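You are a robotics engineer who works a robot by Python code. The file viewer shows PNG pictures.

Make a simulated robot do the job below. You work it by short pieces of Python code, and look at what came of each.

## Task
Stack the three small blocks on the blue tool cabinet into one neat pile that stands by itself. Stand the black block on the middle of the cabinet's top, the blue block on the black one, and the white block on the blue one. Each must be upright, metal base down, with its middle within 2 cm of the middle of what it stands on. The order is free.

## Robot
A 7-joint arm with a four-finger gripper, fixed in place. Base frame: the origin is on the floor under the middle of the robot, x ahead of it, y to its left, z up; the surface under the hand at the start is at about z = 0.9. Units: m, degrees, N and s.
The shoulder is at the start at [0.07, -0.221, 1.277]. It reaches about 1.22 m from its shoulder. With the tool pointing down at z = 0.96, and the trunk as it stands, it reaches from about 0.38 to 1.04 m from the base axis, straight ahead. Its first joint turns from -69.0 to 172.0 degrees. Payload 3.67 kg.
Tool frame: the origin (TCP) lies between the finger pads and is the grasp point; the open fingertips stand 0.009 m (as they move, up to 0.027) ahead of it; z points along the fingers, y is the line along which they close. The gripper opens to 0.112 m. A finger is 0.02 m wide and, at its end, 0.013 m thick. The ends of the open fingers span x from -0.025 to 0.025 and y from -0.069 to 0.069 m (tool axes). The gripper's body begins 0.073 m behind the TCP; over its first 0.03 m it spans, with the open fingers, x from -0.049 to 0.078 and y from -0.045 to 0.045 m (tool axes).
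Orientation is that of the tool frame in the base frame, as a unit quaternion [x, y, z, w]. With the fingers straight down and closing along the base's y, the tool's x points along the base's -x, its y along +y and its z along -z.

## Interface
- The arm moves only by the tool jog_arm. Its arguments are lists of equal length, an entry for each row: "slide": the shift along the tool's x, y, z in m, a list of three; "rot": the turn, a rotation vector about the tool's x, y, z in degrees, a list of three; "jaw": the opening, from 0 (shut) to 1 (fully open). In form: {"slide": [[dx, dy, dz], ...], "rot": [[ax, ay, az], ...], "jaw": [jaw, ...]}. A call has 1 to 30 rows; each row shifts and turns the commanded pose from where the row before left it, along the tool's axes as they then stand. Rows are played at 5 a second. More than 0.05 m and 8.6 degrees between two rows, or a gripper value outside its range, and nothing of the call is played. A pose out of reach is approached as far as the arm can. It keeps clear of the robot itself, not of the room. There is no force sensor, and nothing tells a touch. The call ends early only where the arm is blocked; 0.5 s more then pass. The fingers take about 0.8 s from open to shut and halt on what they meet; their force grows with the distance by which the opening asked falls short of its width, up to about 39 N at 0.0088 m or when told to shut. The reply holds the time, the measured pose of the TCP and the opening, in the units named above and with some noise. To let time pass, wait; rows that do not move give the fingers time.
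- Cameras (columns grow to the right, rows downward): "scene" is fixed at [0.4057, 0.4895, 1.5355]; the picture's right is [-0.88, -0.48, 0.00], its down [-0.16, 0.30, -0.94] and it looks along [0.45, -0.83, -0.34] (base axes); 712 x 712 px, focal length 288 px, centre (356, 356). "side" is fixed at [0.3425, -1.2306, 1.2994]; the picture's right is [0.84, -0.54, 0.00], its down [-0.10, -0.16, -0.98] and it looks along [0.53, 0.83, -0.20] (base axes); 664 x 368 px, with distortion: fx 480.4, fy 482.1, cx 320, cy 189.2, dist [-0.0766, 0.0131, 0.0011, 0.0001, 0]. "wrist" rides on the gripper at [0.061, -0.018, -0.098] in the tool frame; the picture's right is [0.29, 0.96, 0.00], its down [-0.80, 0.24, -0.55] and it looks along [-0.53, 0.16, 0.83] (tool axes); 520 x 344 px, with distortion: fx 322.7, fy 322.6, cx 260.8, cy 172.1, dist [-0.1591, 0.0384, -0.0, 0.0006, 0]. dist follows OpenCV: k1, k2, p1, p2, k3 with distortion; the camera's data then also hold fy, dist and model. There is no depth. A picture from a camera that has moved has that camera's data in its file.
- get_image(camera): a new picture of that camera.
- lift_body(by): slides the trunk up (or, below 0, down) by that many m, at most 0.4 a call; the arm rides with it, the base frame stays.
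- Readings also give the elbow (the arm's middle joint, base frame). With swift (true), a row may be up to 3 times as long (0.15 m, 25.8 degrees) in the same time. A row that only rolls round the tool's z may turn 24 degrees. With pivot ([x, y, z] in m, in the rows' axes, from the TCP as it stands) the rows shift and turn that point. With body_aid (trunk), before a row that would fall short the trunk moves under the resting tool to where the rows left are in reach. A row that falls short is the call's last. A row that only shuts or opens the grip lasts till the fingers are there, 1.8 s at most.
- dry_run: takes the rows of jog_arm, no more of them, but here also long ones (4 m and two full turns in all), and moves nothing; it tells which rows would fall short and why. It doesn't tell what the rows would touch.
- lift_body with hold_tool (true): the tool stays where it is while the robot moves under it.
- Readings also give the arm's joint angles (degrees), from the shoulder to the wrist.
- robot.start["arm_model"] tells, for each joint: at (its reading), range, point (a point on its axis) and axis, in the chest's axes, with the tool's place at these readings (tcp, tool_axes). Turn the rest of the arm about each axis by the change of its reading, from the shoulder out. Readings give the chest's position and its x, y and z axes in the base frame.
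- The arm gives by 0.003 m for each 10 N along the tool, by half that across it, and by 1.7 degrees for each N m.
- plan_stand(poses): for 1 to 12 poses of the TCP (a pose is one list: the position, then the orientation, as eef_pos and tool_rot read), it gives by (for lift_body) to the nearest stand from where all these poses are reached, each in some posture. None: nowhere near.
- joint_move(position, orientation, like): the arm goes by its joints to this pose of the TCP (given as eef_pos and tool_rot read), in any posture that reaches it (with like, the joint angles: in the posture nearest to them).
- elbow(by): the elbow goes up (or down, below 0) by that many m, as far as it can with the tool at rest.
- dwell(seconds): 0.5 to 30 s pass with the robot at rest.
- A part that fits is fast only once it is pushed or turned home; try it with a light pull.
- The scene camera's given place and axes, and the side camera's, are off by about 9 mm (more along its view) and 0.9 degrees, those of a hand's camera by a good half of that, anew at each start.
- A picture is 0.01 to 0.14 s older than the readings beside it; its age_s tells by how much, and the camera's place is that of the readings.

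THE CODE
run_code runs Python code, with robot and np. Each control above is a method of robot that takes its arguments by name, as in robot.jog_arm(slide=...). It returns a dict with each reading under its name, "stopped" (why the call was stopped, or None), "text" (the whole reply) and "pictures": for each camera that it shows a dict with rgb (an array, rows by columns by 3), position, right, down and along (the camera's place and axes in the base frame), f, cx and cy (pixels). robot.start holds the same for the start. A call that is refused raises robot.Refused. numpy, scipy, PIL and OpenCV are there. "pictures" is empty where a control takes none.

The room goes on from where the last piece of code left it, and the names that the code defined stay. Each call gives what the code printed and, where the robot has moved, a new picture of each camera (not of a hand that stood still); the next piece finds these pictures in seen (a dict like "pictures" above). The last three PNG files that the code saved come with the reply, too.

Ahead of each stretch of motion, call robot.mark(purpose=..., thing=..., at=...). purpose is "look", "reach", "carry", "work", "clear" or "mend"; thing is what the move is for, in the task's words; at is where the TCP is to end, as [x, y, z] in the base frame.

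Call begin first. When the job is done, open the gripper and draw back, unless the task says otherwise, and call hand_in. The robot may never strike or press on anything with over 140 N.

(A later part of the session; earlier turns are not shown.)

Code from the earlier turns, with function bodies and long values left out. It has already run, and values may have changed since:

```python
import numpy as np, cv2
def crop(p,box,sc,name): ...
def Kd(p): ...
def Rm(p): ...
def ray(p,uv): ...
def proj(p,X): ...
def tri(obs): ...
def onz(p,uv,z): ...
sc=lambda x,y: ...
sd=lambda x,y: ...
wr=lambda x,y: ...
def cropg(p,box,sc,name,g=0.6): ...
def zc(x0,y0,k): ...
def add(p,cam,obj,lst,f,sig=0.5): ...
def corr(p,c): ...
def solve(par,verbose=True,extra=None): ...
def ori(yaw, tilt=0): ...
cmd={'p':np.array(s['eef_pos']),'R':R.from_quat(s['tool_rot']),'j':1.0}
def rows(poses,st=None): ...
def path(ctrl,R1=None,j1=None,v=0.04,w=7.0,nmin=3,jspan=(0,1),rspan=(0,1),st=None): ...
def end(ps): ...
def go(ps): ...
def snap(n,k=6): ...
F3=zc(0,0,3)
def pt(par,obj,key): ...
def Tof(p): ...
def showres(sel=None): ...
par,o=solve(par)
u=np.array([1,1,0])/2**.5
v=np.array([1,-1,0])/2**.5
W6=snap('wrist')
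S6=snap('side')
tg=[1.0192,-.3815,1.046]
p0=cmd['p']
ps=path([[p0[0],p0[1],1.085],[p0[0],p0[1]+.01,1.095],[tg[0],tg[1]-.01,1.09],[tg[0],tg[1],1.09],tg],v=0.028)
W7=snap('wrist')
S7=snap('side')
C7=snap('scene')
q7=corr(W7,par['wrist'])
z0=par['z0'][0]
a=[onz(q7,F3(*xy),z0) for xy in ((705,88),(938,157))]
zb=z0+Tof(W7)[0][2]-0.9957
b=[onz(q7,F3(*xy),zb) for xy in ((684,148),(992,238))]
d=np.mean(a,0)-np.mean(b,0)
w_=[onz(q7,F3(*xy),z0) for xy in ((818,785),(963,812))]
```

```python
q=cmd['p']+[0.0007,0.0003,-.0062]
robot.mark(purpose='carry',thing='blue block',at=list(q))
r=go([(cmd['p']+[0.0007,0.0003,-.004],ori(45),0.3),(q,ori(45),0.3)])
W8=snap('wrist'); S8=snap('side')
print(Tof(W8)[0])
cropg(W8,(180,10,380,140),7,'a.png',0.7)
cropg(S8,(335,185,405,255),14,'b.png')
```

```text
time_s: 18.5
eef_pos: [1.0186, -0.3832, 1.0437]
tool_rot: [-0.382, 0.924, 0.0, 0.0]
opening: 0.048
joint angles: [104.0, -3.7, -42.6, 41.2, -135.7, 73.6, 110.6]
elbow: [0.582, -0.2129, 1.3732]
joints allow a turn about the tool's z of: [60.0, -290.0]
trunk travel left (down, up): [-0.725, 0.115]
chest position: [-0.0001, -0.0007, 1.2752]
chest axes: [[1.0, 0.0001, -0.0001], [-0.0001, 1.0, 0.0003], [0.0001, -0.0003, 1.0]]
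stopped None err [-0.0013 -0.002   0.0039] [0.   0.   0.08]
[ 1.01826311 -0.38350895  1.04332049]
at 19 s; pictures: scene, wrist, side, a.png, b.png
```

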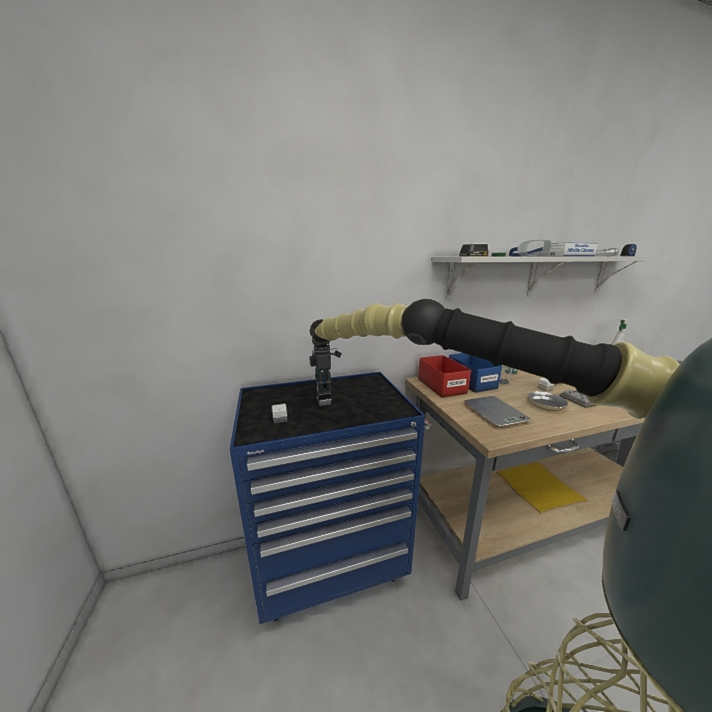

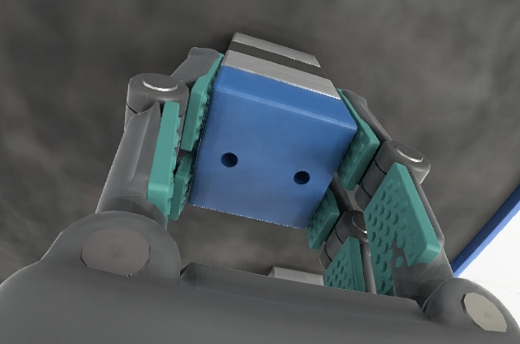

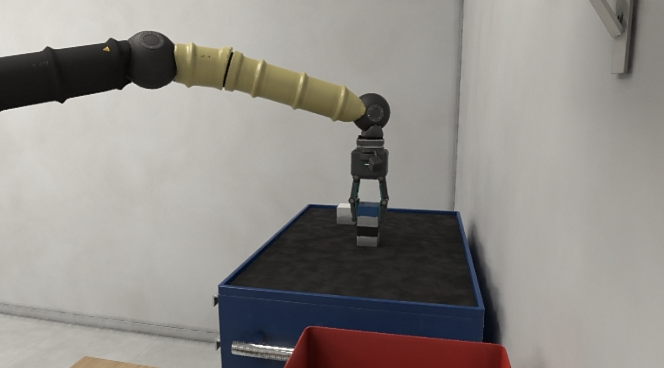

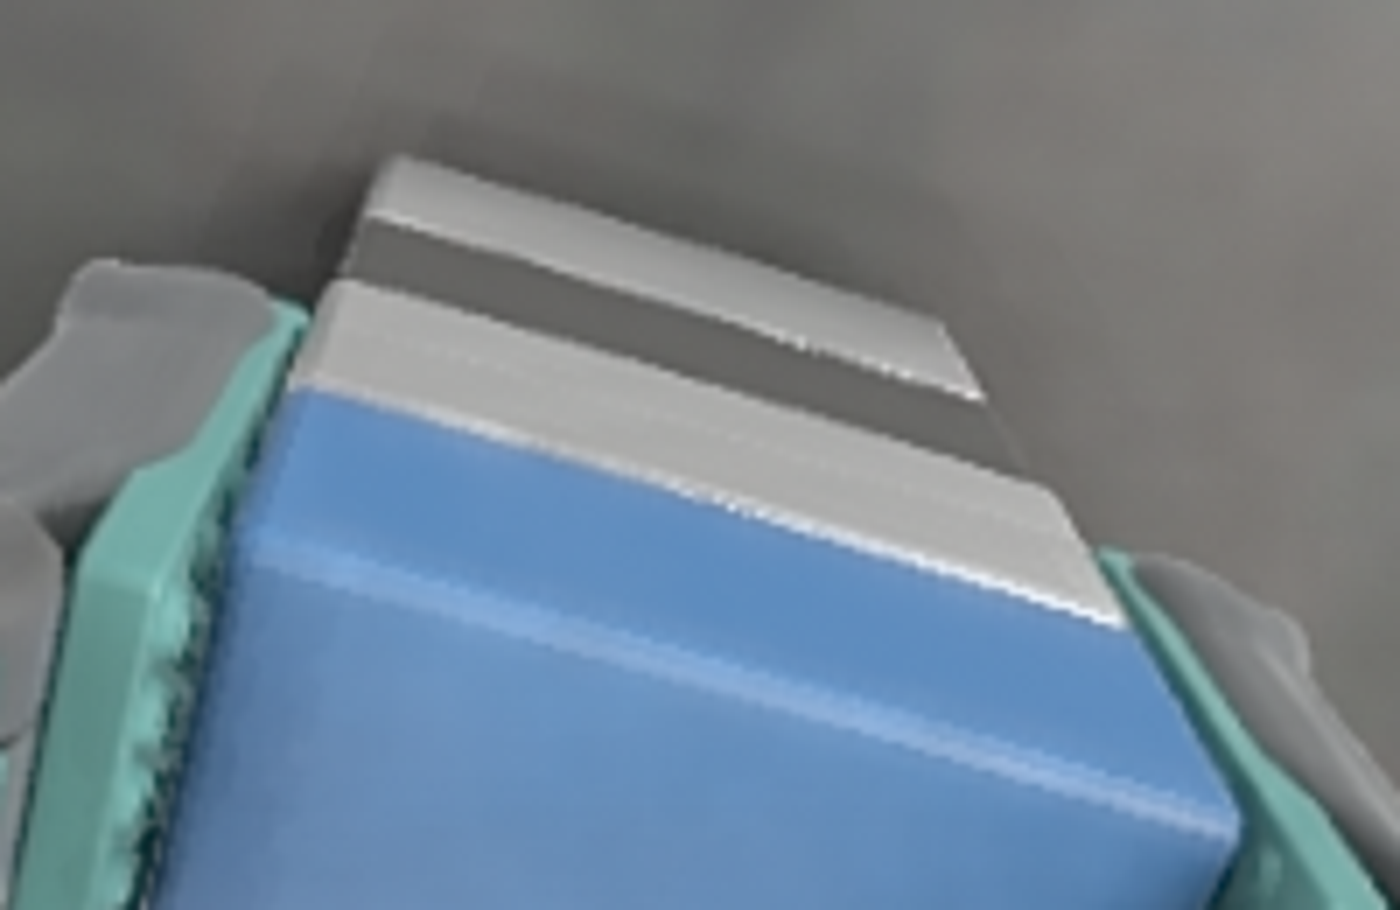

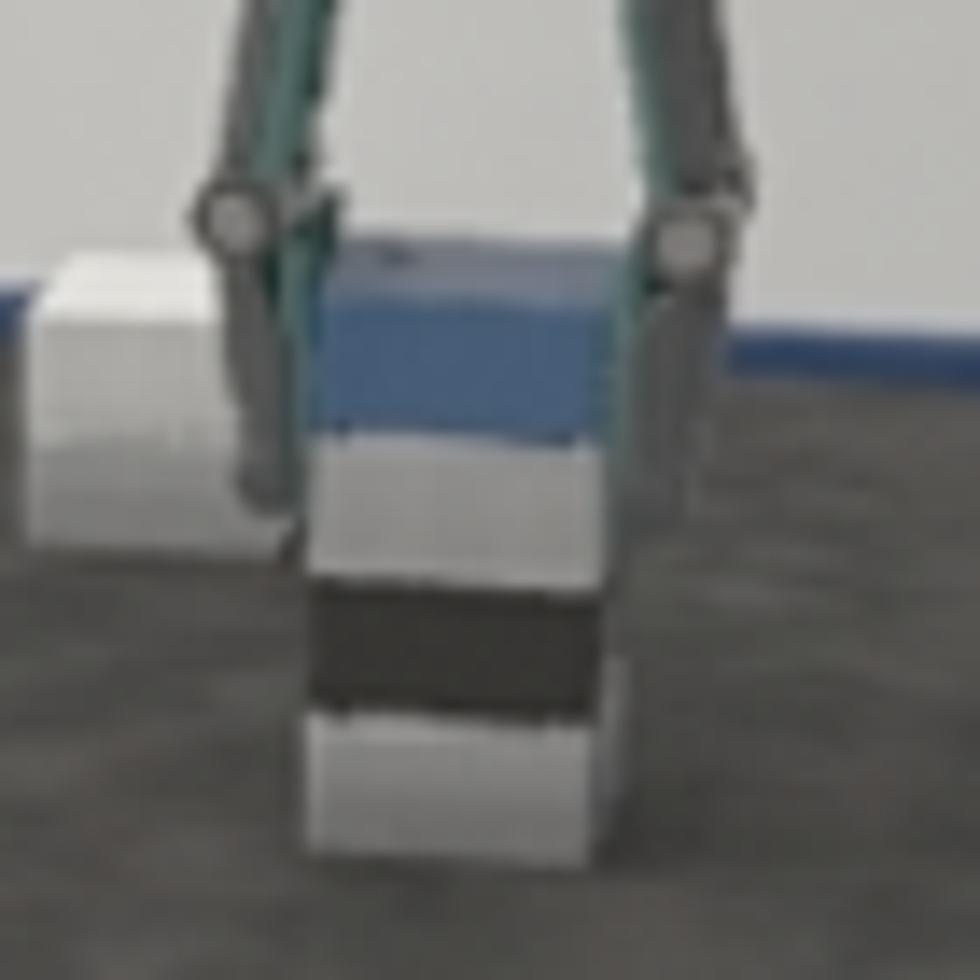

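```python
q=cmd['p'].copy()
Rw=ori(45,20)
gw=np.array([1.0886,-.1984,.9975])-0.002*u
tg=gw+np.array([0,0,.065])-0.012*u
st={'p':q,'R':ori(45),'j':.72}
ps=path([[q[0],q[1],1.13],[q[0],q[1],1.15],[tg[0]-.02,tg[1]-.04,1.15],tg],Rw,v=0.038,rspan=(.25,.95),st=st)
print(len(ps),np.round([p[0] for p in ps],3))
chk=ps+[(gw,Rw,.72),(gw+[0,0,.14],Rw,.72),(np.array([1.017,-.384,1.14]),Rw,.72),(np.array([1.017,-.384,1.09]),Rw,.72)]
dr=robot.dry_run(**rows(chk))['text']; print(dr)
if dr.startswith('every'):
    robot.mark(purpose='clear',thing='blue block',at=[q[0],q[1],1.09])
    r=go([(q,ori(45),0.72)])
    W9=snap('wrist')
    robot.mark(purpose='reach',thing='white block',at=list(tg))
    r=go(ps)
    W10=snap('wrist'); S10=snap('side'); C10=snap('scene')
    cropg(W9,(0,0,520,344),3,'a.png',0.7)
    cropg(W10,(0,0,520,344),3,'b.png',1.0)
    cropg(S10,(315,155,405,255),11,'c.png')
```

```text
10 [[ 1.02  -0.381  1.047]
 [ 1.02  -0.381  1.07 ]
 [ 1.022 -0.375  1.104]
 [ 1.029 -0.35   1.129]
 [ 1.04  -0.315  1.133]
 [ 1.051 -0.281  1.125]
 [ 1.062 -0.249  1.109]
 [ 1.072 -0.224  1.087]
 [ 1.077 -0.212  1.069]
 [ 1.079 -0.208  1.062]]
every row is in reach
time_s: 19.5
eef_pos: [1.0194, -0.3809, 1.0425]
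tool_rot: [-0.382, 0.924, 0.001, 0.0]
opening: 0.0807
joint angles: [103.9, -3.7, -42.6, 41.2, -135.7, 73.6, 110.6]
elbow: [0.5831, -0.2138, 1.3762]
joints allow a turn about the tool's z of: [60.0, -290.0]
trunk travel left (down, up): [-0.725, 0.115]
chest position: [0.0002, -0.0008, 1.2751]
chest axes: [[1.0, 0.0, -0.0004], [0.0, 1.0, 0.0004], [0.0004, -0.0004, 1.0]]
stopped None err [-0.0005  0.0003  0.0027] [-0.11 -0.04  0.08]
time_s: 22.0
eef_pos: [1.0767, -0.2084, 1.0638]
tool_rot: [-0.377, 0.91, 0.064, 0.161]
opening: 0.0807
joint angles: [107.2, -9.7, -33.5, 44.4, -123.4, 62.0, 111.1]
elbow: [0.5737, -0.1541, 1.4039]
joints allow a turn about the tool's z of: [60.0, -290.0]
trunk travel left (down, up): [-0.725, 0.115]
chest position: [0.001, -0.001, 1.279]
chest axes: [[1.0, 0.0001, -0.0003], [-0.0001, 1.0, 0.0002], [0.0003, -0.0002, 1.0]]
stopped None err [-0.002  -0.0001  0.0013] [ 0.28  0.05 -0.06]
at 22 s; pictures: scene, wrist, side, a.png, b.png, c.png
```

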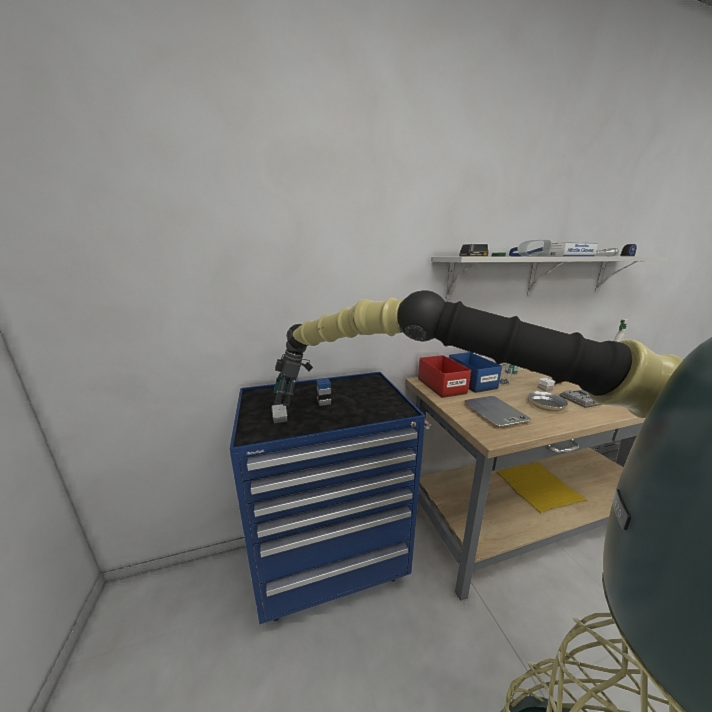

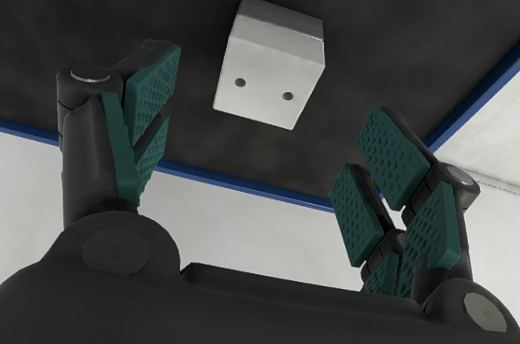

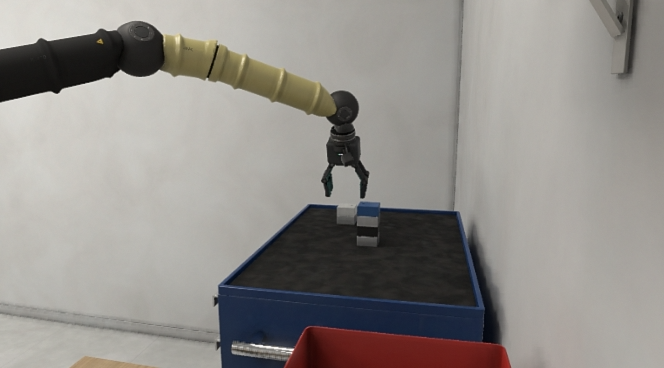

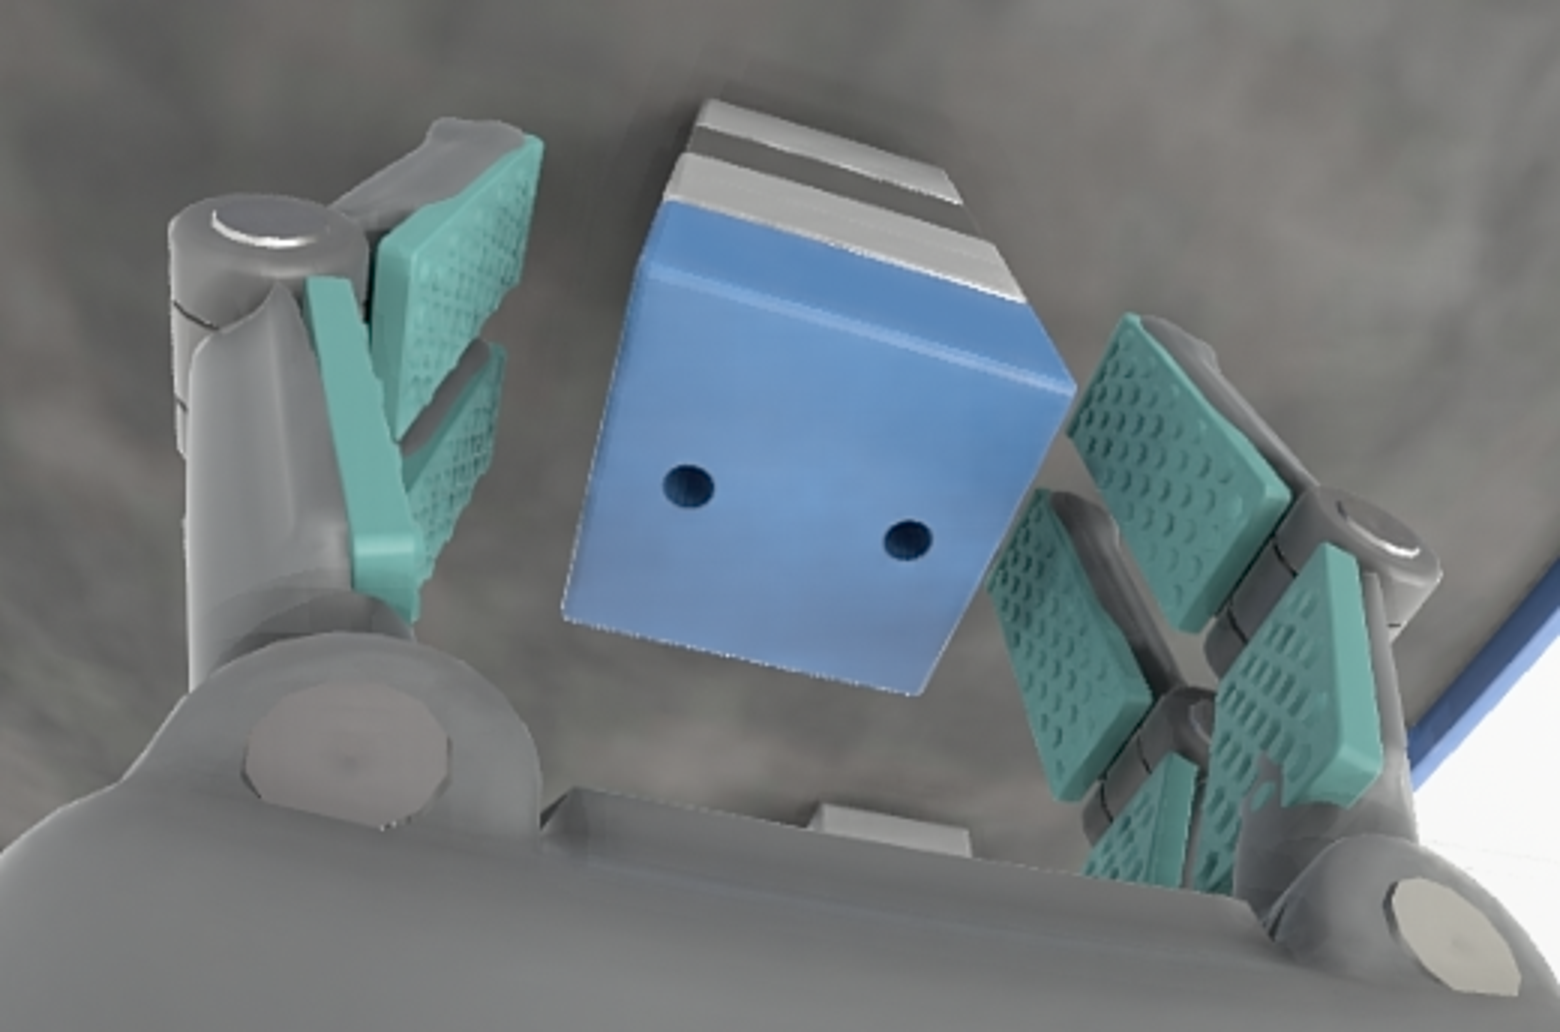

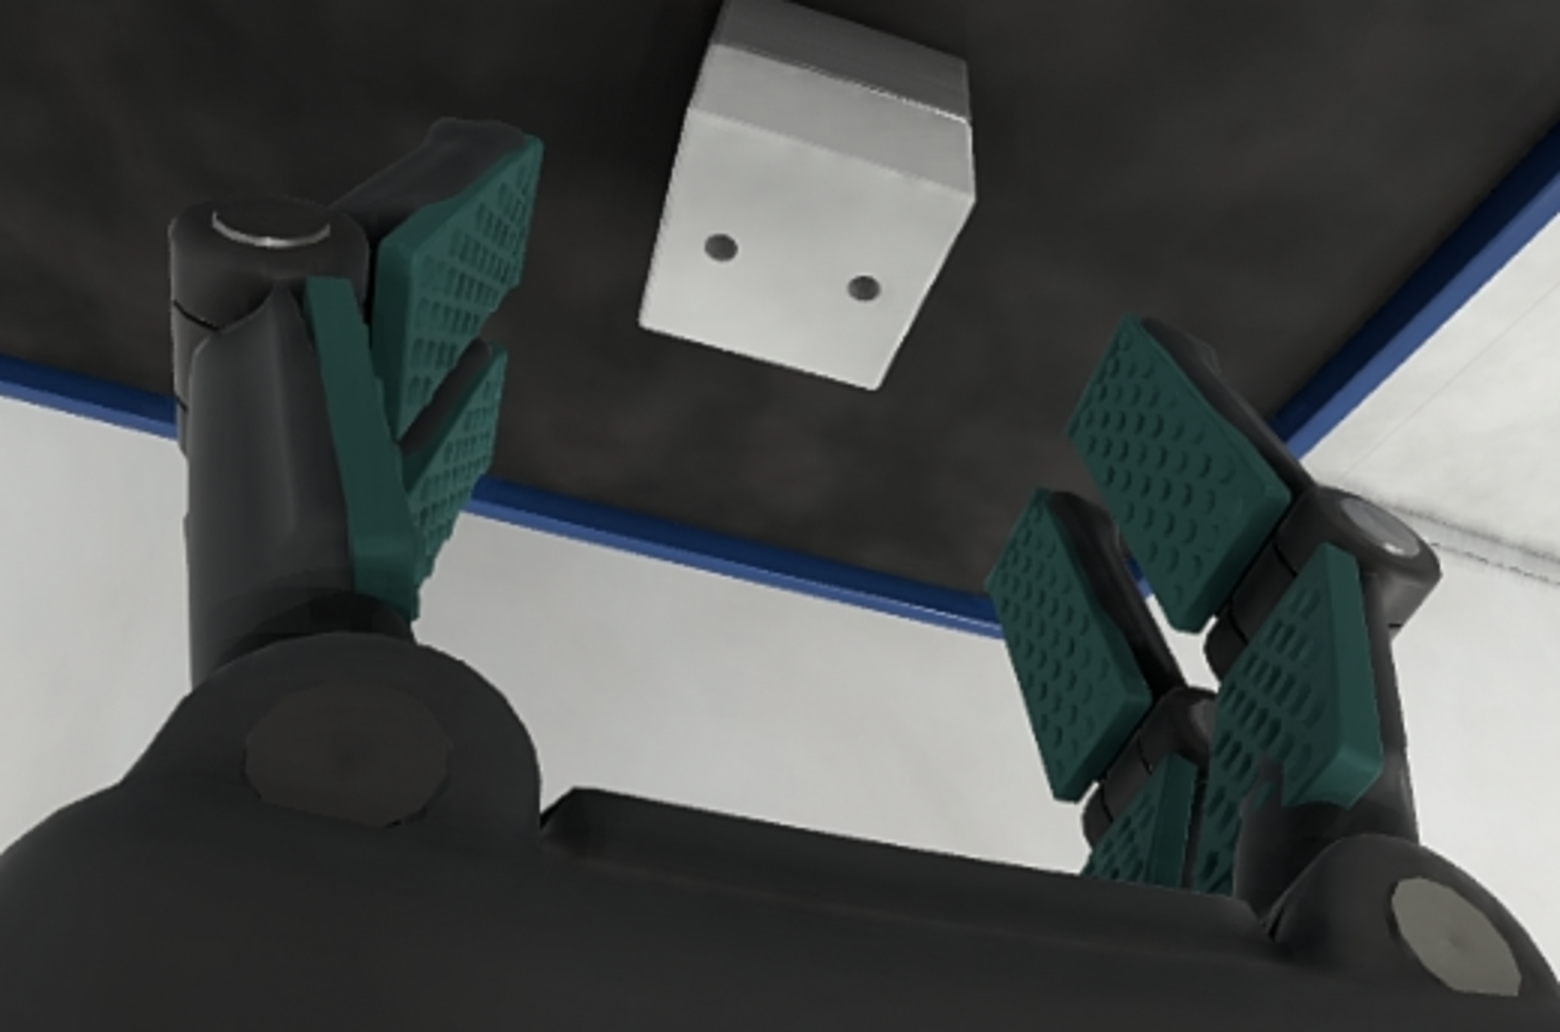

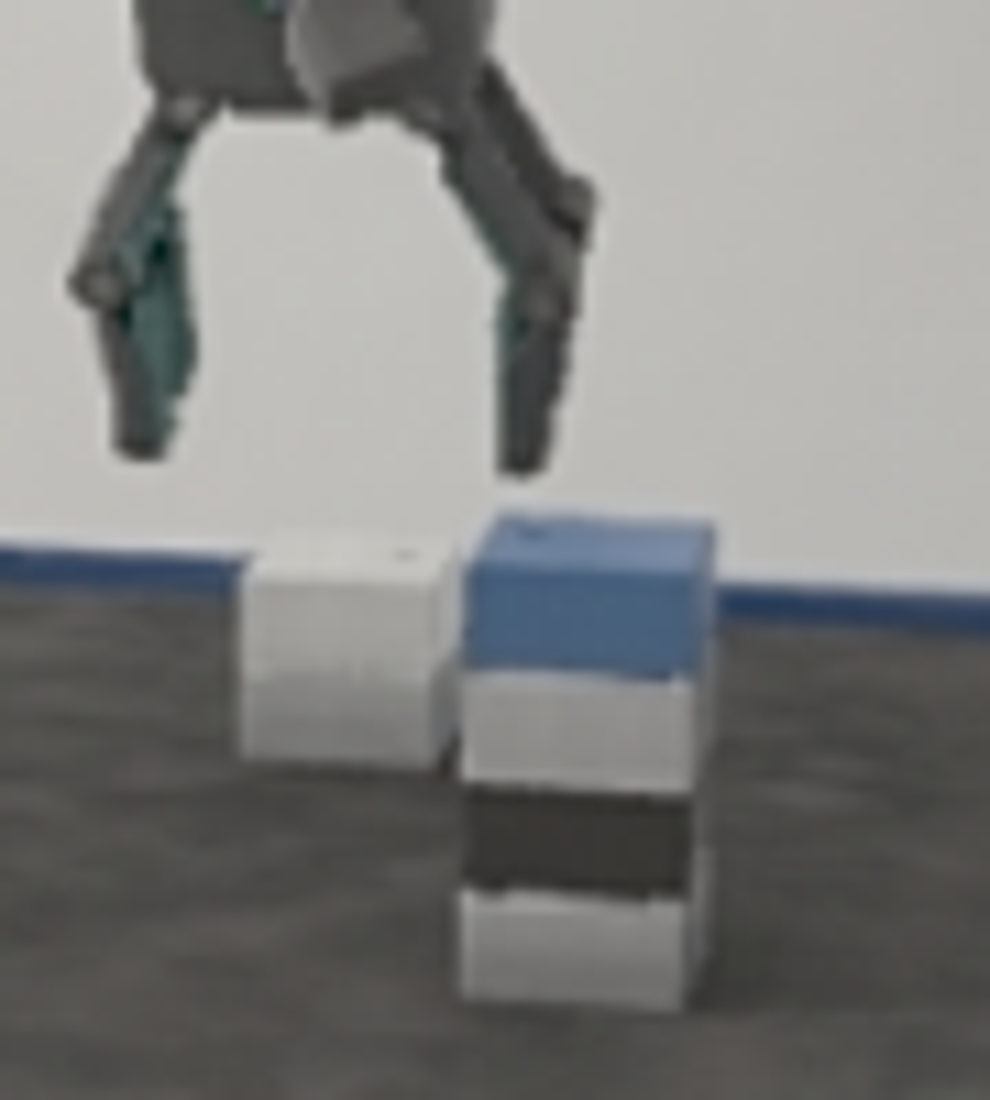

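```python
add(W10,'wrist','white',[((-1,1,1),(688,108)),((-1,-1,1),(977,197)),((1,-1,1),(877,392)),((1,1,1),(637,325)),((-1,-1,0),(967,60))],F3,0.8)
par,o=solve(par)
showres(lambda p,c,o:o=='white')
cc=np.array([*par['cab'][:2],0])
for p,xy in ((W10,(5,398)),(W10,(470,514)),(W10,(1000,638)),(W10,(1555,212)),(W10,(1305,455))):
    X=onz(corr(p,par['wrist']),F3(*xy),par['cab'][5]); print(xy,round((X-cc)@u,4),round((X-cc)@v,4))
print(Tof(W10)[0]-cmd['p'])
```

```text
scene [ 0.0034  0.005  -0.0082 -0.3905 -0.4059 -0.0823] +- [0.0036 0.0031 0.0022 0.1562 0.1694 0.1059]
side [ 0.0033  0.0005 -0.0103 -0.2201  0.064  -0.1435] +- [0.0015 0.0013 0.0015 0.0729 0.0838 0.1042]
wrist [-0.0019  0.0044 -0.0026  0.4728 -0.0891 -0.0684] +- [0.0003 0.0003 0.0005 0.0898 0.0895 0.1261]
cab [ 1.0195 -0.3823 45.0469  0.678   0.4566  0.9682] +- [0.0009 0.001  0.1251 0.002  0.0013 0.001 ]
z0 [0.9592] +- [0.0008]
black [ 0.8351 -0.453  45.322   0.047   0.0467  0.0467] +- [0.0003 0.0003 0.3122 0.0004 0.0003 0.0006]
blue [ 0.9912 -0.5233 44.937   0.0476  0.0476  0.0471] +- [0.0003 0.0004 0.3292 0.0005 0.0004 0.0006]
white [ 1.0906 -0.1972 45.0195  0.0482  0.0482  0.0471] +- [0.0005 0.0006 0.3611 0.0006 0.0004 0.0006]
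tip [0.018] +- [0.0006]
black2 [ 1.0185 -0.3817 45.0996  0.0477  0.0478  0.0469] +- [0.0004 0.0005 0.3402 0.0006 0.0004 0.0006]
rms 0.6680574446006262
side white (-1, -1, 1) [ 0.2 -0.4]
side white (-1, 1, 1) [ 0.3 -0.2]
side white (1, 1, 1) [0.2 0.1]
side white (1, -1, 1) [-0.   0.1]
side white (-1, -1, 0) [ 0.1 -0.1]
side white (-1, 1, 0) [-0.1 -0.3]
side white (1, 1, 0) [-0.2 -0.1]
scene white (1, 1, 1) [0.6 0.4]
scene white (-1, 1, 1) [-0.6  0.6]
scene white (-1, -1, 1) [-0.8 -0.5]
scene white (1, -1, 1) [-0.2 -0.1]
scene white (1, -1, 0) [-0.3  0.1]
scene white (-1, -1, 0) [ 0.1 -0.2]
wrist white (-1, 1, 1) [-0.2 -0.2]
wrist white (-1, -1, 1) [0.2 0. ]
wrist white (1, -1, 1) [-0.3 -0.4]
wrist white (1, 1, 1) [0.1 0.2]
wrist white (-1, -1, 0) [ 0.5 -0.3]
(5, 398) 0.3426 0.1439
(470, 514) 0.3419 -0.015
(1000, 638) 0.3404 -0.1989
(1555, 212) 0.1361 -0.2299
(1305, 455) 0.2206 -0.2308
[-0.0008231   0.00014441  0.00217525]
at 22 s; pictures: none, as the robot has not moved
```

```python
gw=np.array([1.0912,-.1972,.9972])-0.002*u
robot.mark(purpose='reach',thing='white block',at=list(gw))
ps=path([gw],v=0.026)
ps+=[(gw,Rw,0.72),(gw,Rw,0.3)]
r=go(ps)
W11=snap('wrist'); S11=snap('side'); C11=snap('scene')
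T11=Tof(W11); print(T11[0],np.degrees((Rw.inv()*T11[1]).as_rotvec()))
cropg(W11,(0,0,520,344),3,'a.png',0.9)
cropg(S11,(315,165,405,255),11,'b.png')
cropg(C11,(255,375,315,430),16,'c.png')
```

```text
time_s: 24.5
eef_pos: [1.0894, -0.2015, 1.0022]
tool_rot: [-0.377, 0.91, 0.067, 0.161]
opening: 0.0479
joint angles: [101.8, -8.0, -31.8, 38.6, -125.0, 60.2, 113.1]
elbow: [0.5834, -0.1686, 1.3481]
joints allow a turn about the tool's z of: [60.0, -290.0]
trunk travel left (down, up): [-0.725, 0.115]
chest position: [0.002, -0.0013, 1.2748]
chest axes: [[1.0, 0.0, -0.0002], [0.0, 1.0, 0.0004], [0.0002, -0.0004, 1.0]]
stopped None err [-0.0004 -0.0029  0.005 ] [-0.03 -0.08 -0.  ]
[ 1.08850331 -0.20107755  1.0022229 ] [ 0.06937737  0.06196877 -0.01588281]
at 25 s; pictures: scene, wrist, side, a.png, b.png, c.png
```

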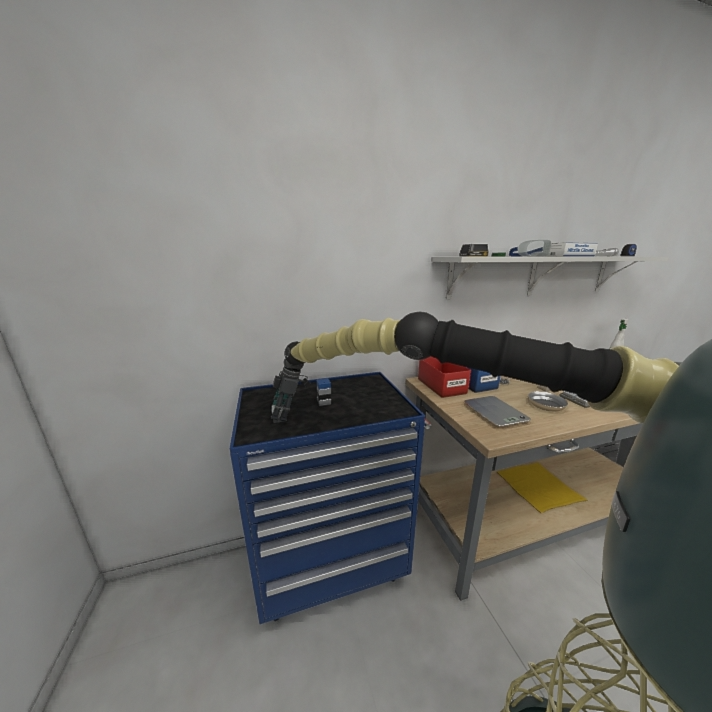

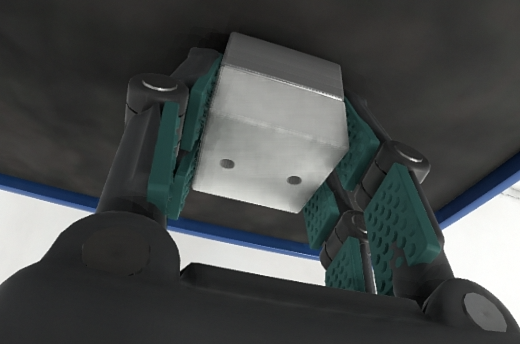

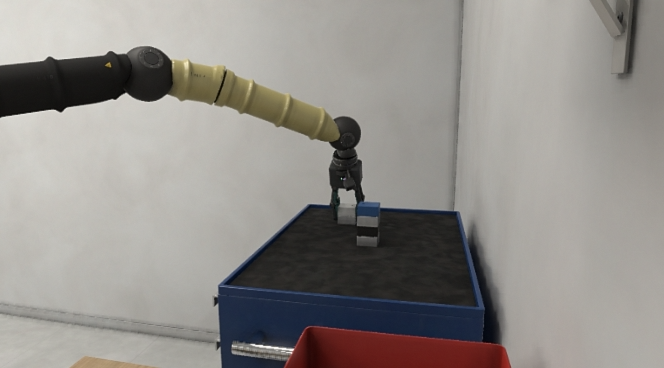

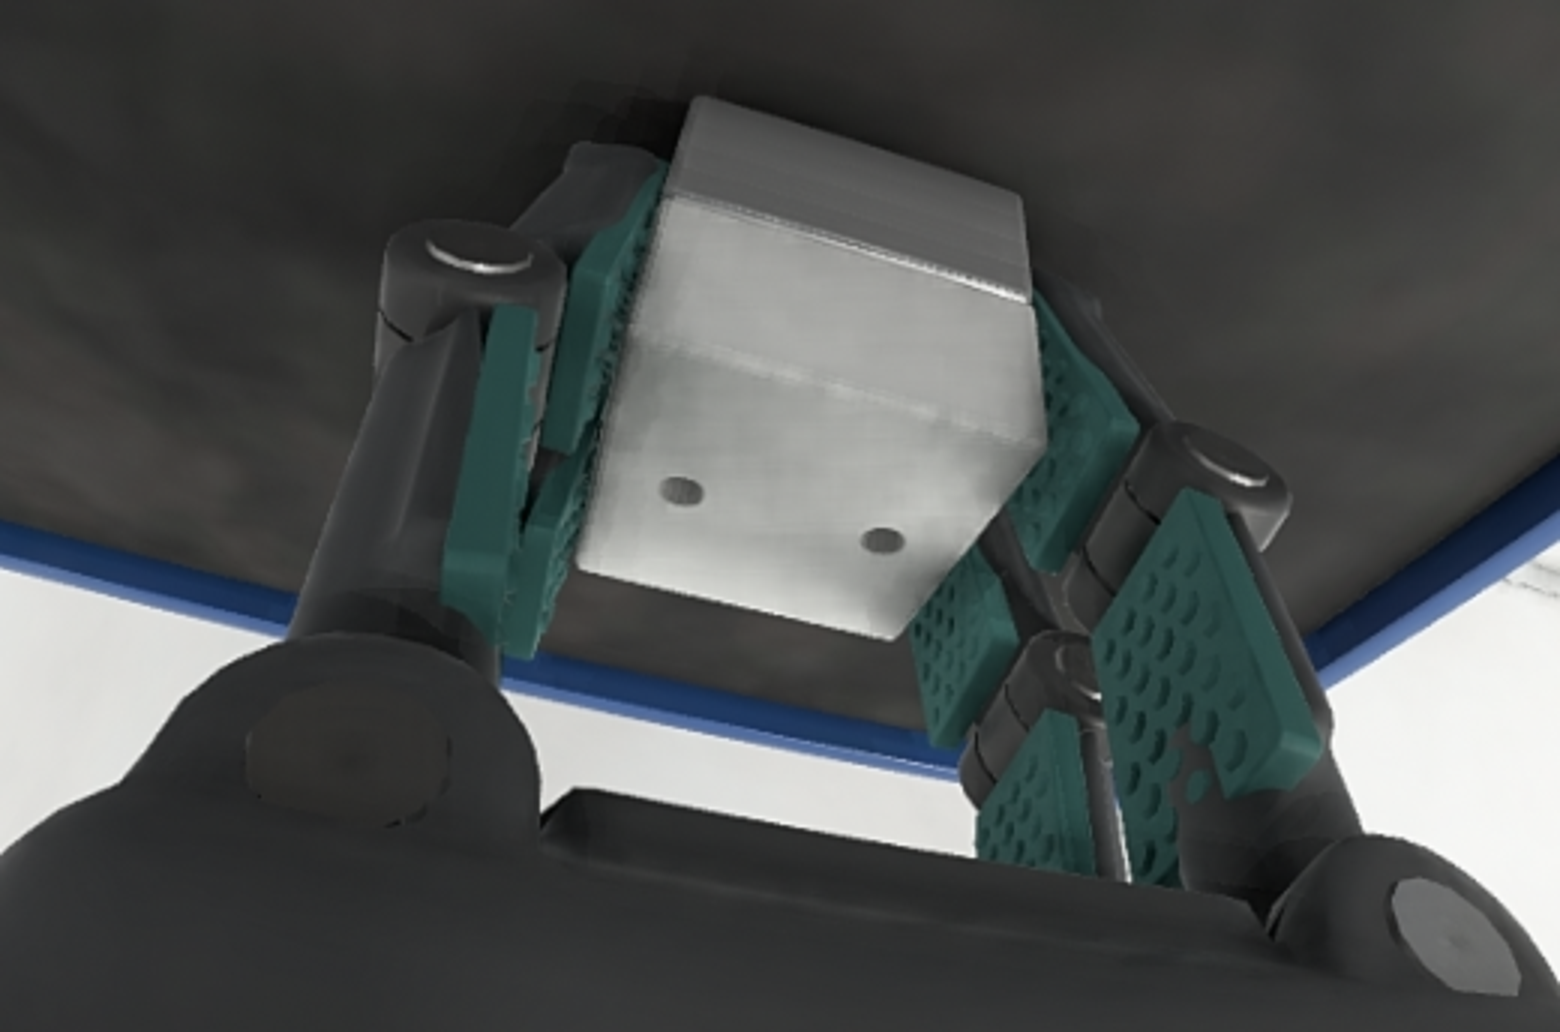

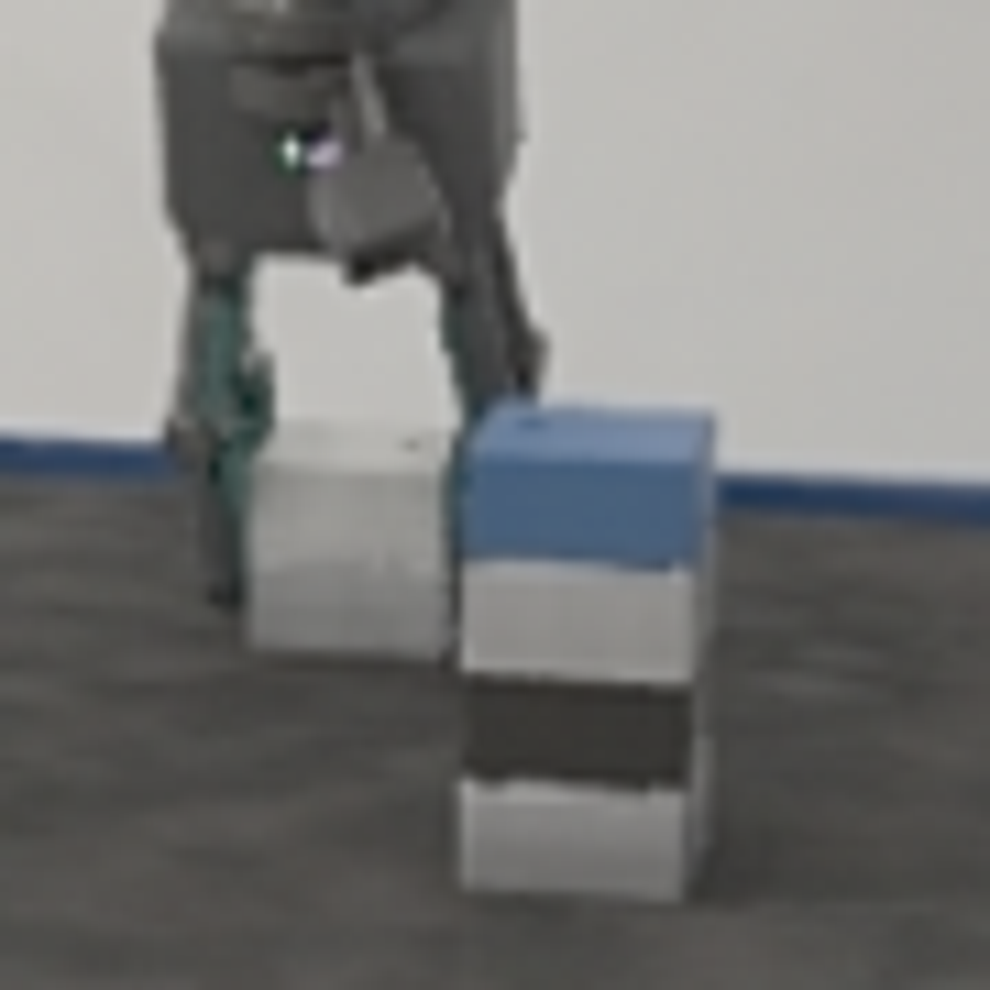

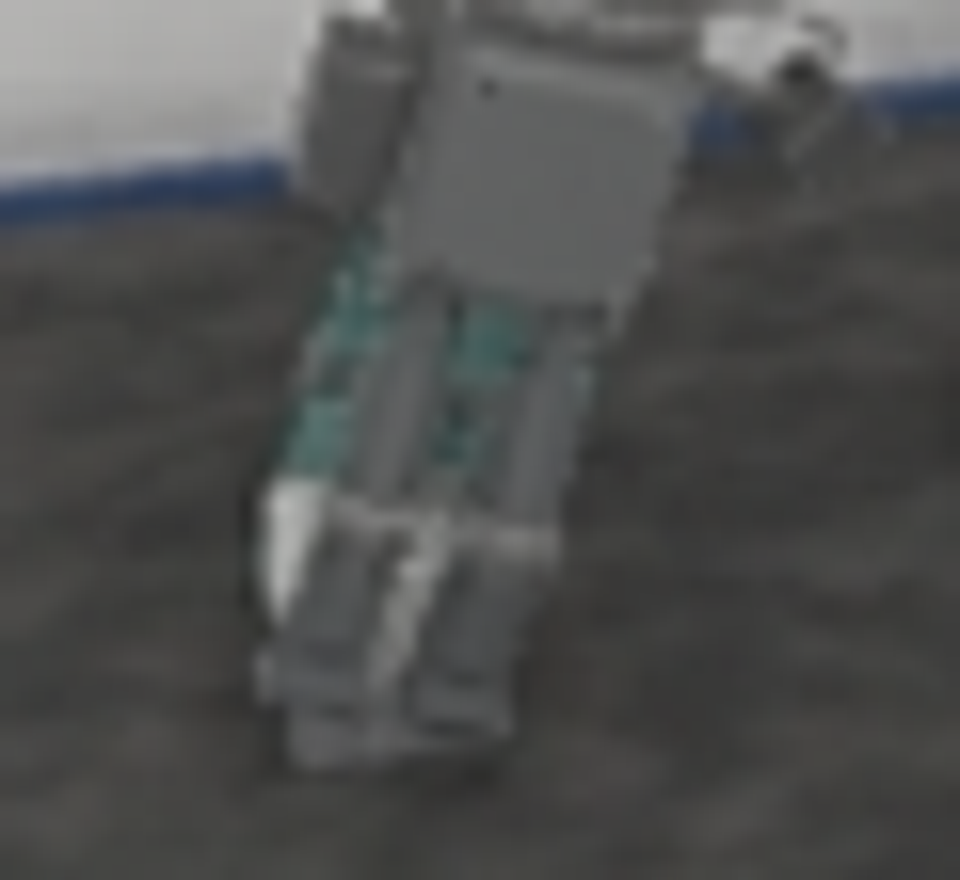

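```python
q11=corr(W11,par['wrist']); z0=par['z0'][0]; H=0.0473
top=[onz(q11,F3(*xy),z0+H) for xy in ((628,335),(1048,445),(895,641),(574,568))]
bot=[onz(q11,F3(*xy),z0) for xy in ((697,93),(1022,194))]
cw=np.mean(top,0); print(np.round(top,4),cw,np.mean(bot,0)+u*.0238)
off=cw-T11[0]; print(off)
q9=corr(W9,par['wrist'])
tb=[onz(q9,F3(*xy),z0+2*H) for xy in ((640,268),(1080,390),(920,698),(560,620))]
print(np.mean(tb,0),np.linalg.norm(tb[0]-tb[1]))
pile=np.array([1.0185,-.3822])
tg=np.array([pile[0]-off[0]+.001,pile[1]-off[1]+.0005,T11[0][2]+2*H+0.0035])
robot.mark(purpose='carry',thing='white block',at=[tg[0],tg[1],tg[2]-.006])
p0=cmd['p']
ps=path([[p0[0],p0[1],1.11],[p0[0]-.005,p0[1]-.015,1.155],[tg[0]+.005,tg[1]+.015,1.15],[tg[0],tg[1],1.15],tg],v=0.03)
print(len(ps),np.round([p[0] for p in ps],3))
dr=robot.dry_run(**rows(ps))['text']; print(dr)
if dr.startswith('every'):
    r=go(ps)
    W12=snap('wrist'); S12=snap('side'); C12=snap('scene')
    T12=Tof(W12); print(T12[0],np.degrees((Rw.inv()*T12[1]).as_rotvec()))
    cropg(W12,(0,0,520,344),3,'a.png',0.8)
    cropg(S12,(335,165,405,255),12,'b.png')
    cropg(C12,(300,355,350,415),16,'c.png')
```

```text
[[ 1.092  -0.2305  1.0065]
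 [ 1.0581 -0.1977  1.0065]
 [ 1.0917 -0.1637  1.0065]
 [ 1.1261 -0.1976  1.0065]] [ 1.0919416  -0.19736371  1.00647207] [ 1.09163012 -0.19788888  0.95917207]
[0.00343829 0.00371384 0.00424917]
[ 1.01742998 -0.38228825  1.05377207] 0.047839824920087225
15 [[ 1.09  -0.199  1.001]
 [ 1.09  -0.199  1.013]
 [ 1.089 -0.2    1.032]
 [ 1.088 -0.203  1.058]
 [ 1.085 -0.212  1.085]
 [ 1.078 -0.228  1.107]
 [ 1.07  -0.249  1.124]
 [ 1.06  -0.274  1.134]
 [ 1.05  -0.3    1.14 ]
 [ 1.039 -0.326  1.143]
 [ 1.029 -0.353  1.141]
 [ 1.02  -0.375  1.131]
 [ 1.016 -0.384  1.115]
 [ 1.016 -0.385  1.104]
 [ 1.016 -0.385  1.1  ]]
every row is in reach
time_s: 28.5
eef_pos: [1.0148, -0.386, 1.1037]
tool_rot: [-0.377, 0.91, 0.066, 0.161]
opening: 0.0479
joint angles: [115.0, -1.1, -34.0, 56.0, -124.6, 63.5, 96.5]
elbow: [0.5552, -0.2309, 1.4653]
joints allow a turn about the tool's z of: [80.0, -280.0]
trunk travel left (down, up): [-0.725, 0.115]
chest position: [0.0024, -0.0015, 1.2746]
chest axes: [[1.0, 0.0, -0.0005], [0.0, 1.0, 0.0005], [0.0005, -0.0005, 1.0]]
stopped None err [-0.0013 -0.0006  0.0034] [ 0.07 -0.04 -0.02]
[ 1.01377364 -0.3845893   1.10305225] [0.13380832 0.09537796 0.001309  ]
at 29 s; pictures: scene, wrist, side, a.png, b.png, c.png
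```

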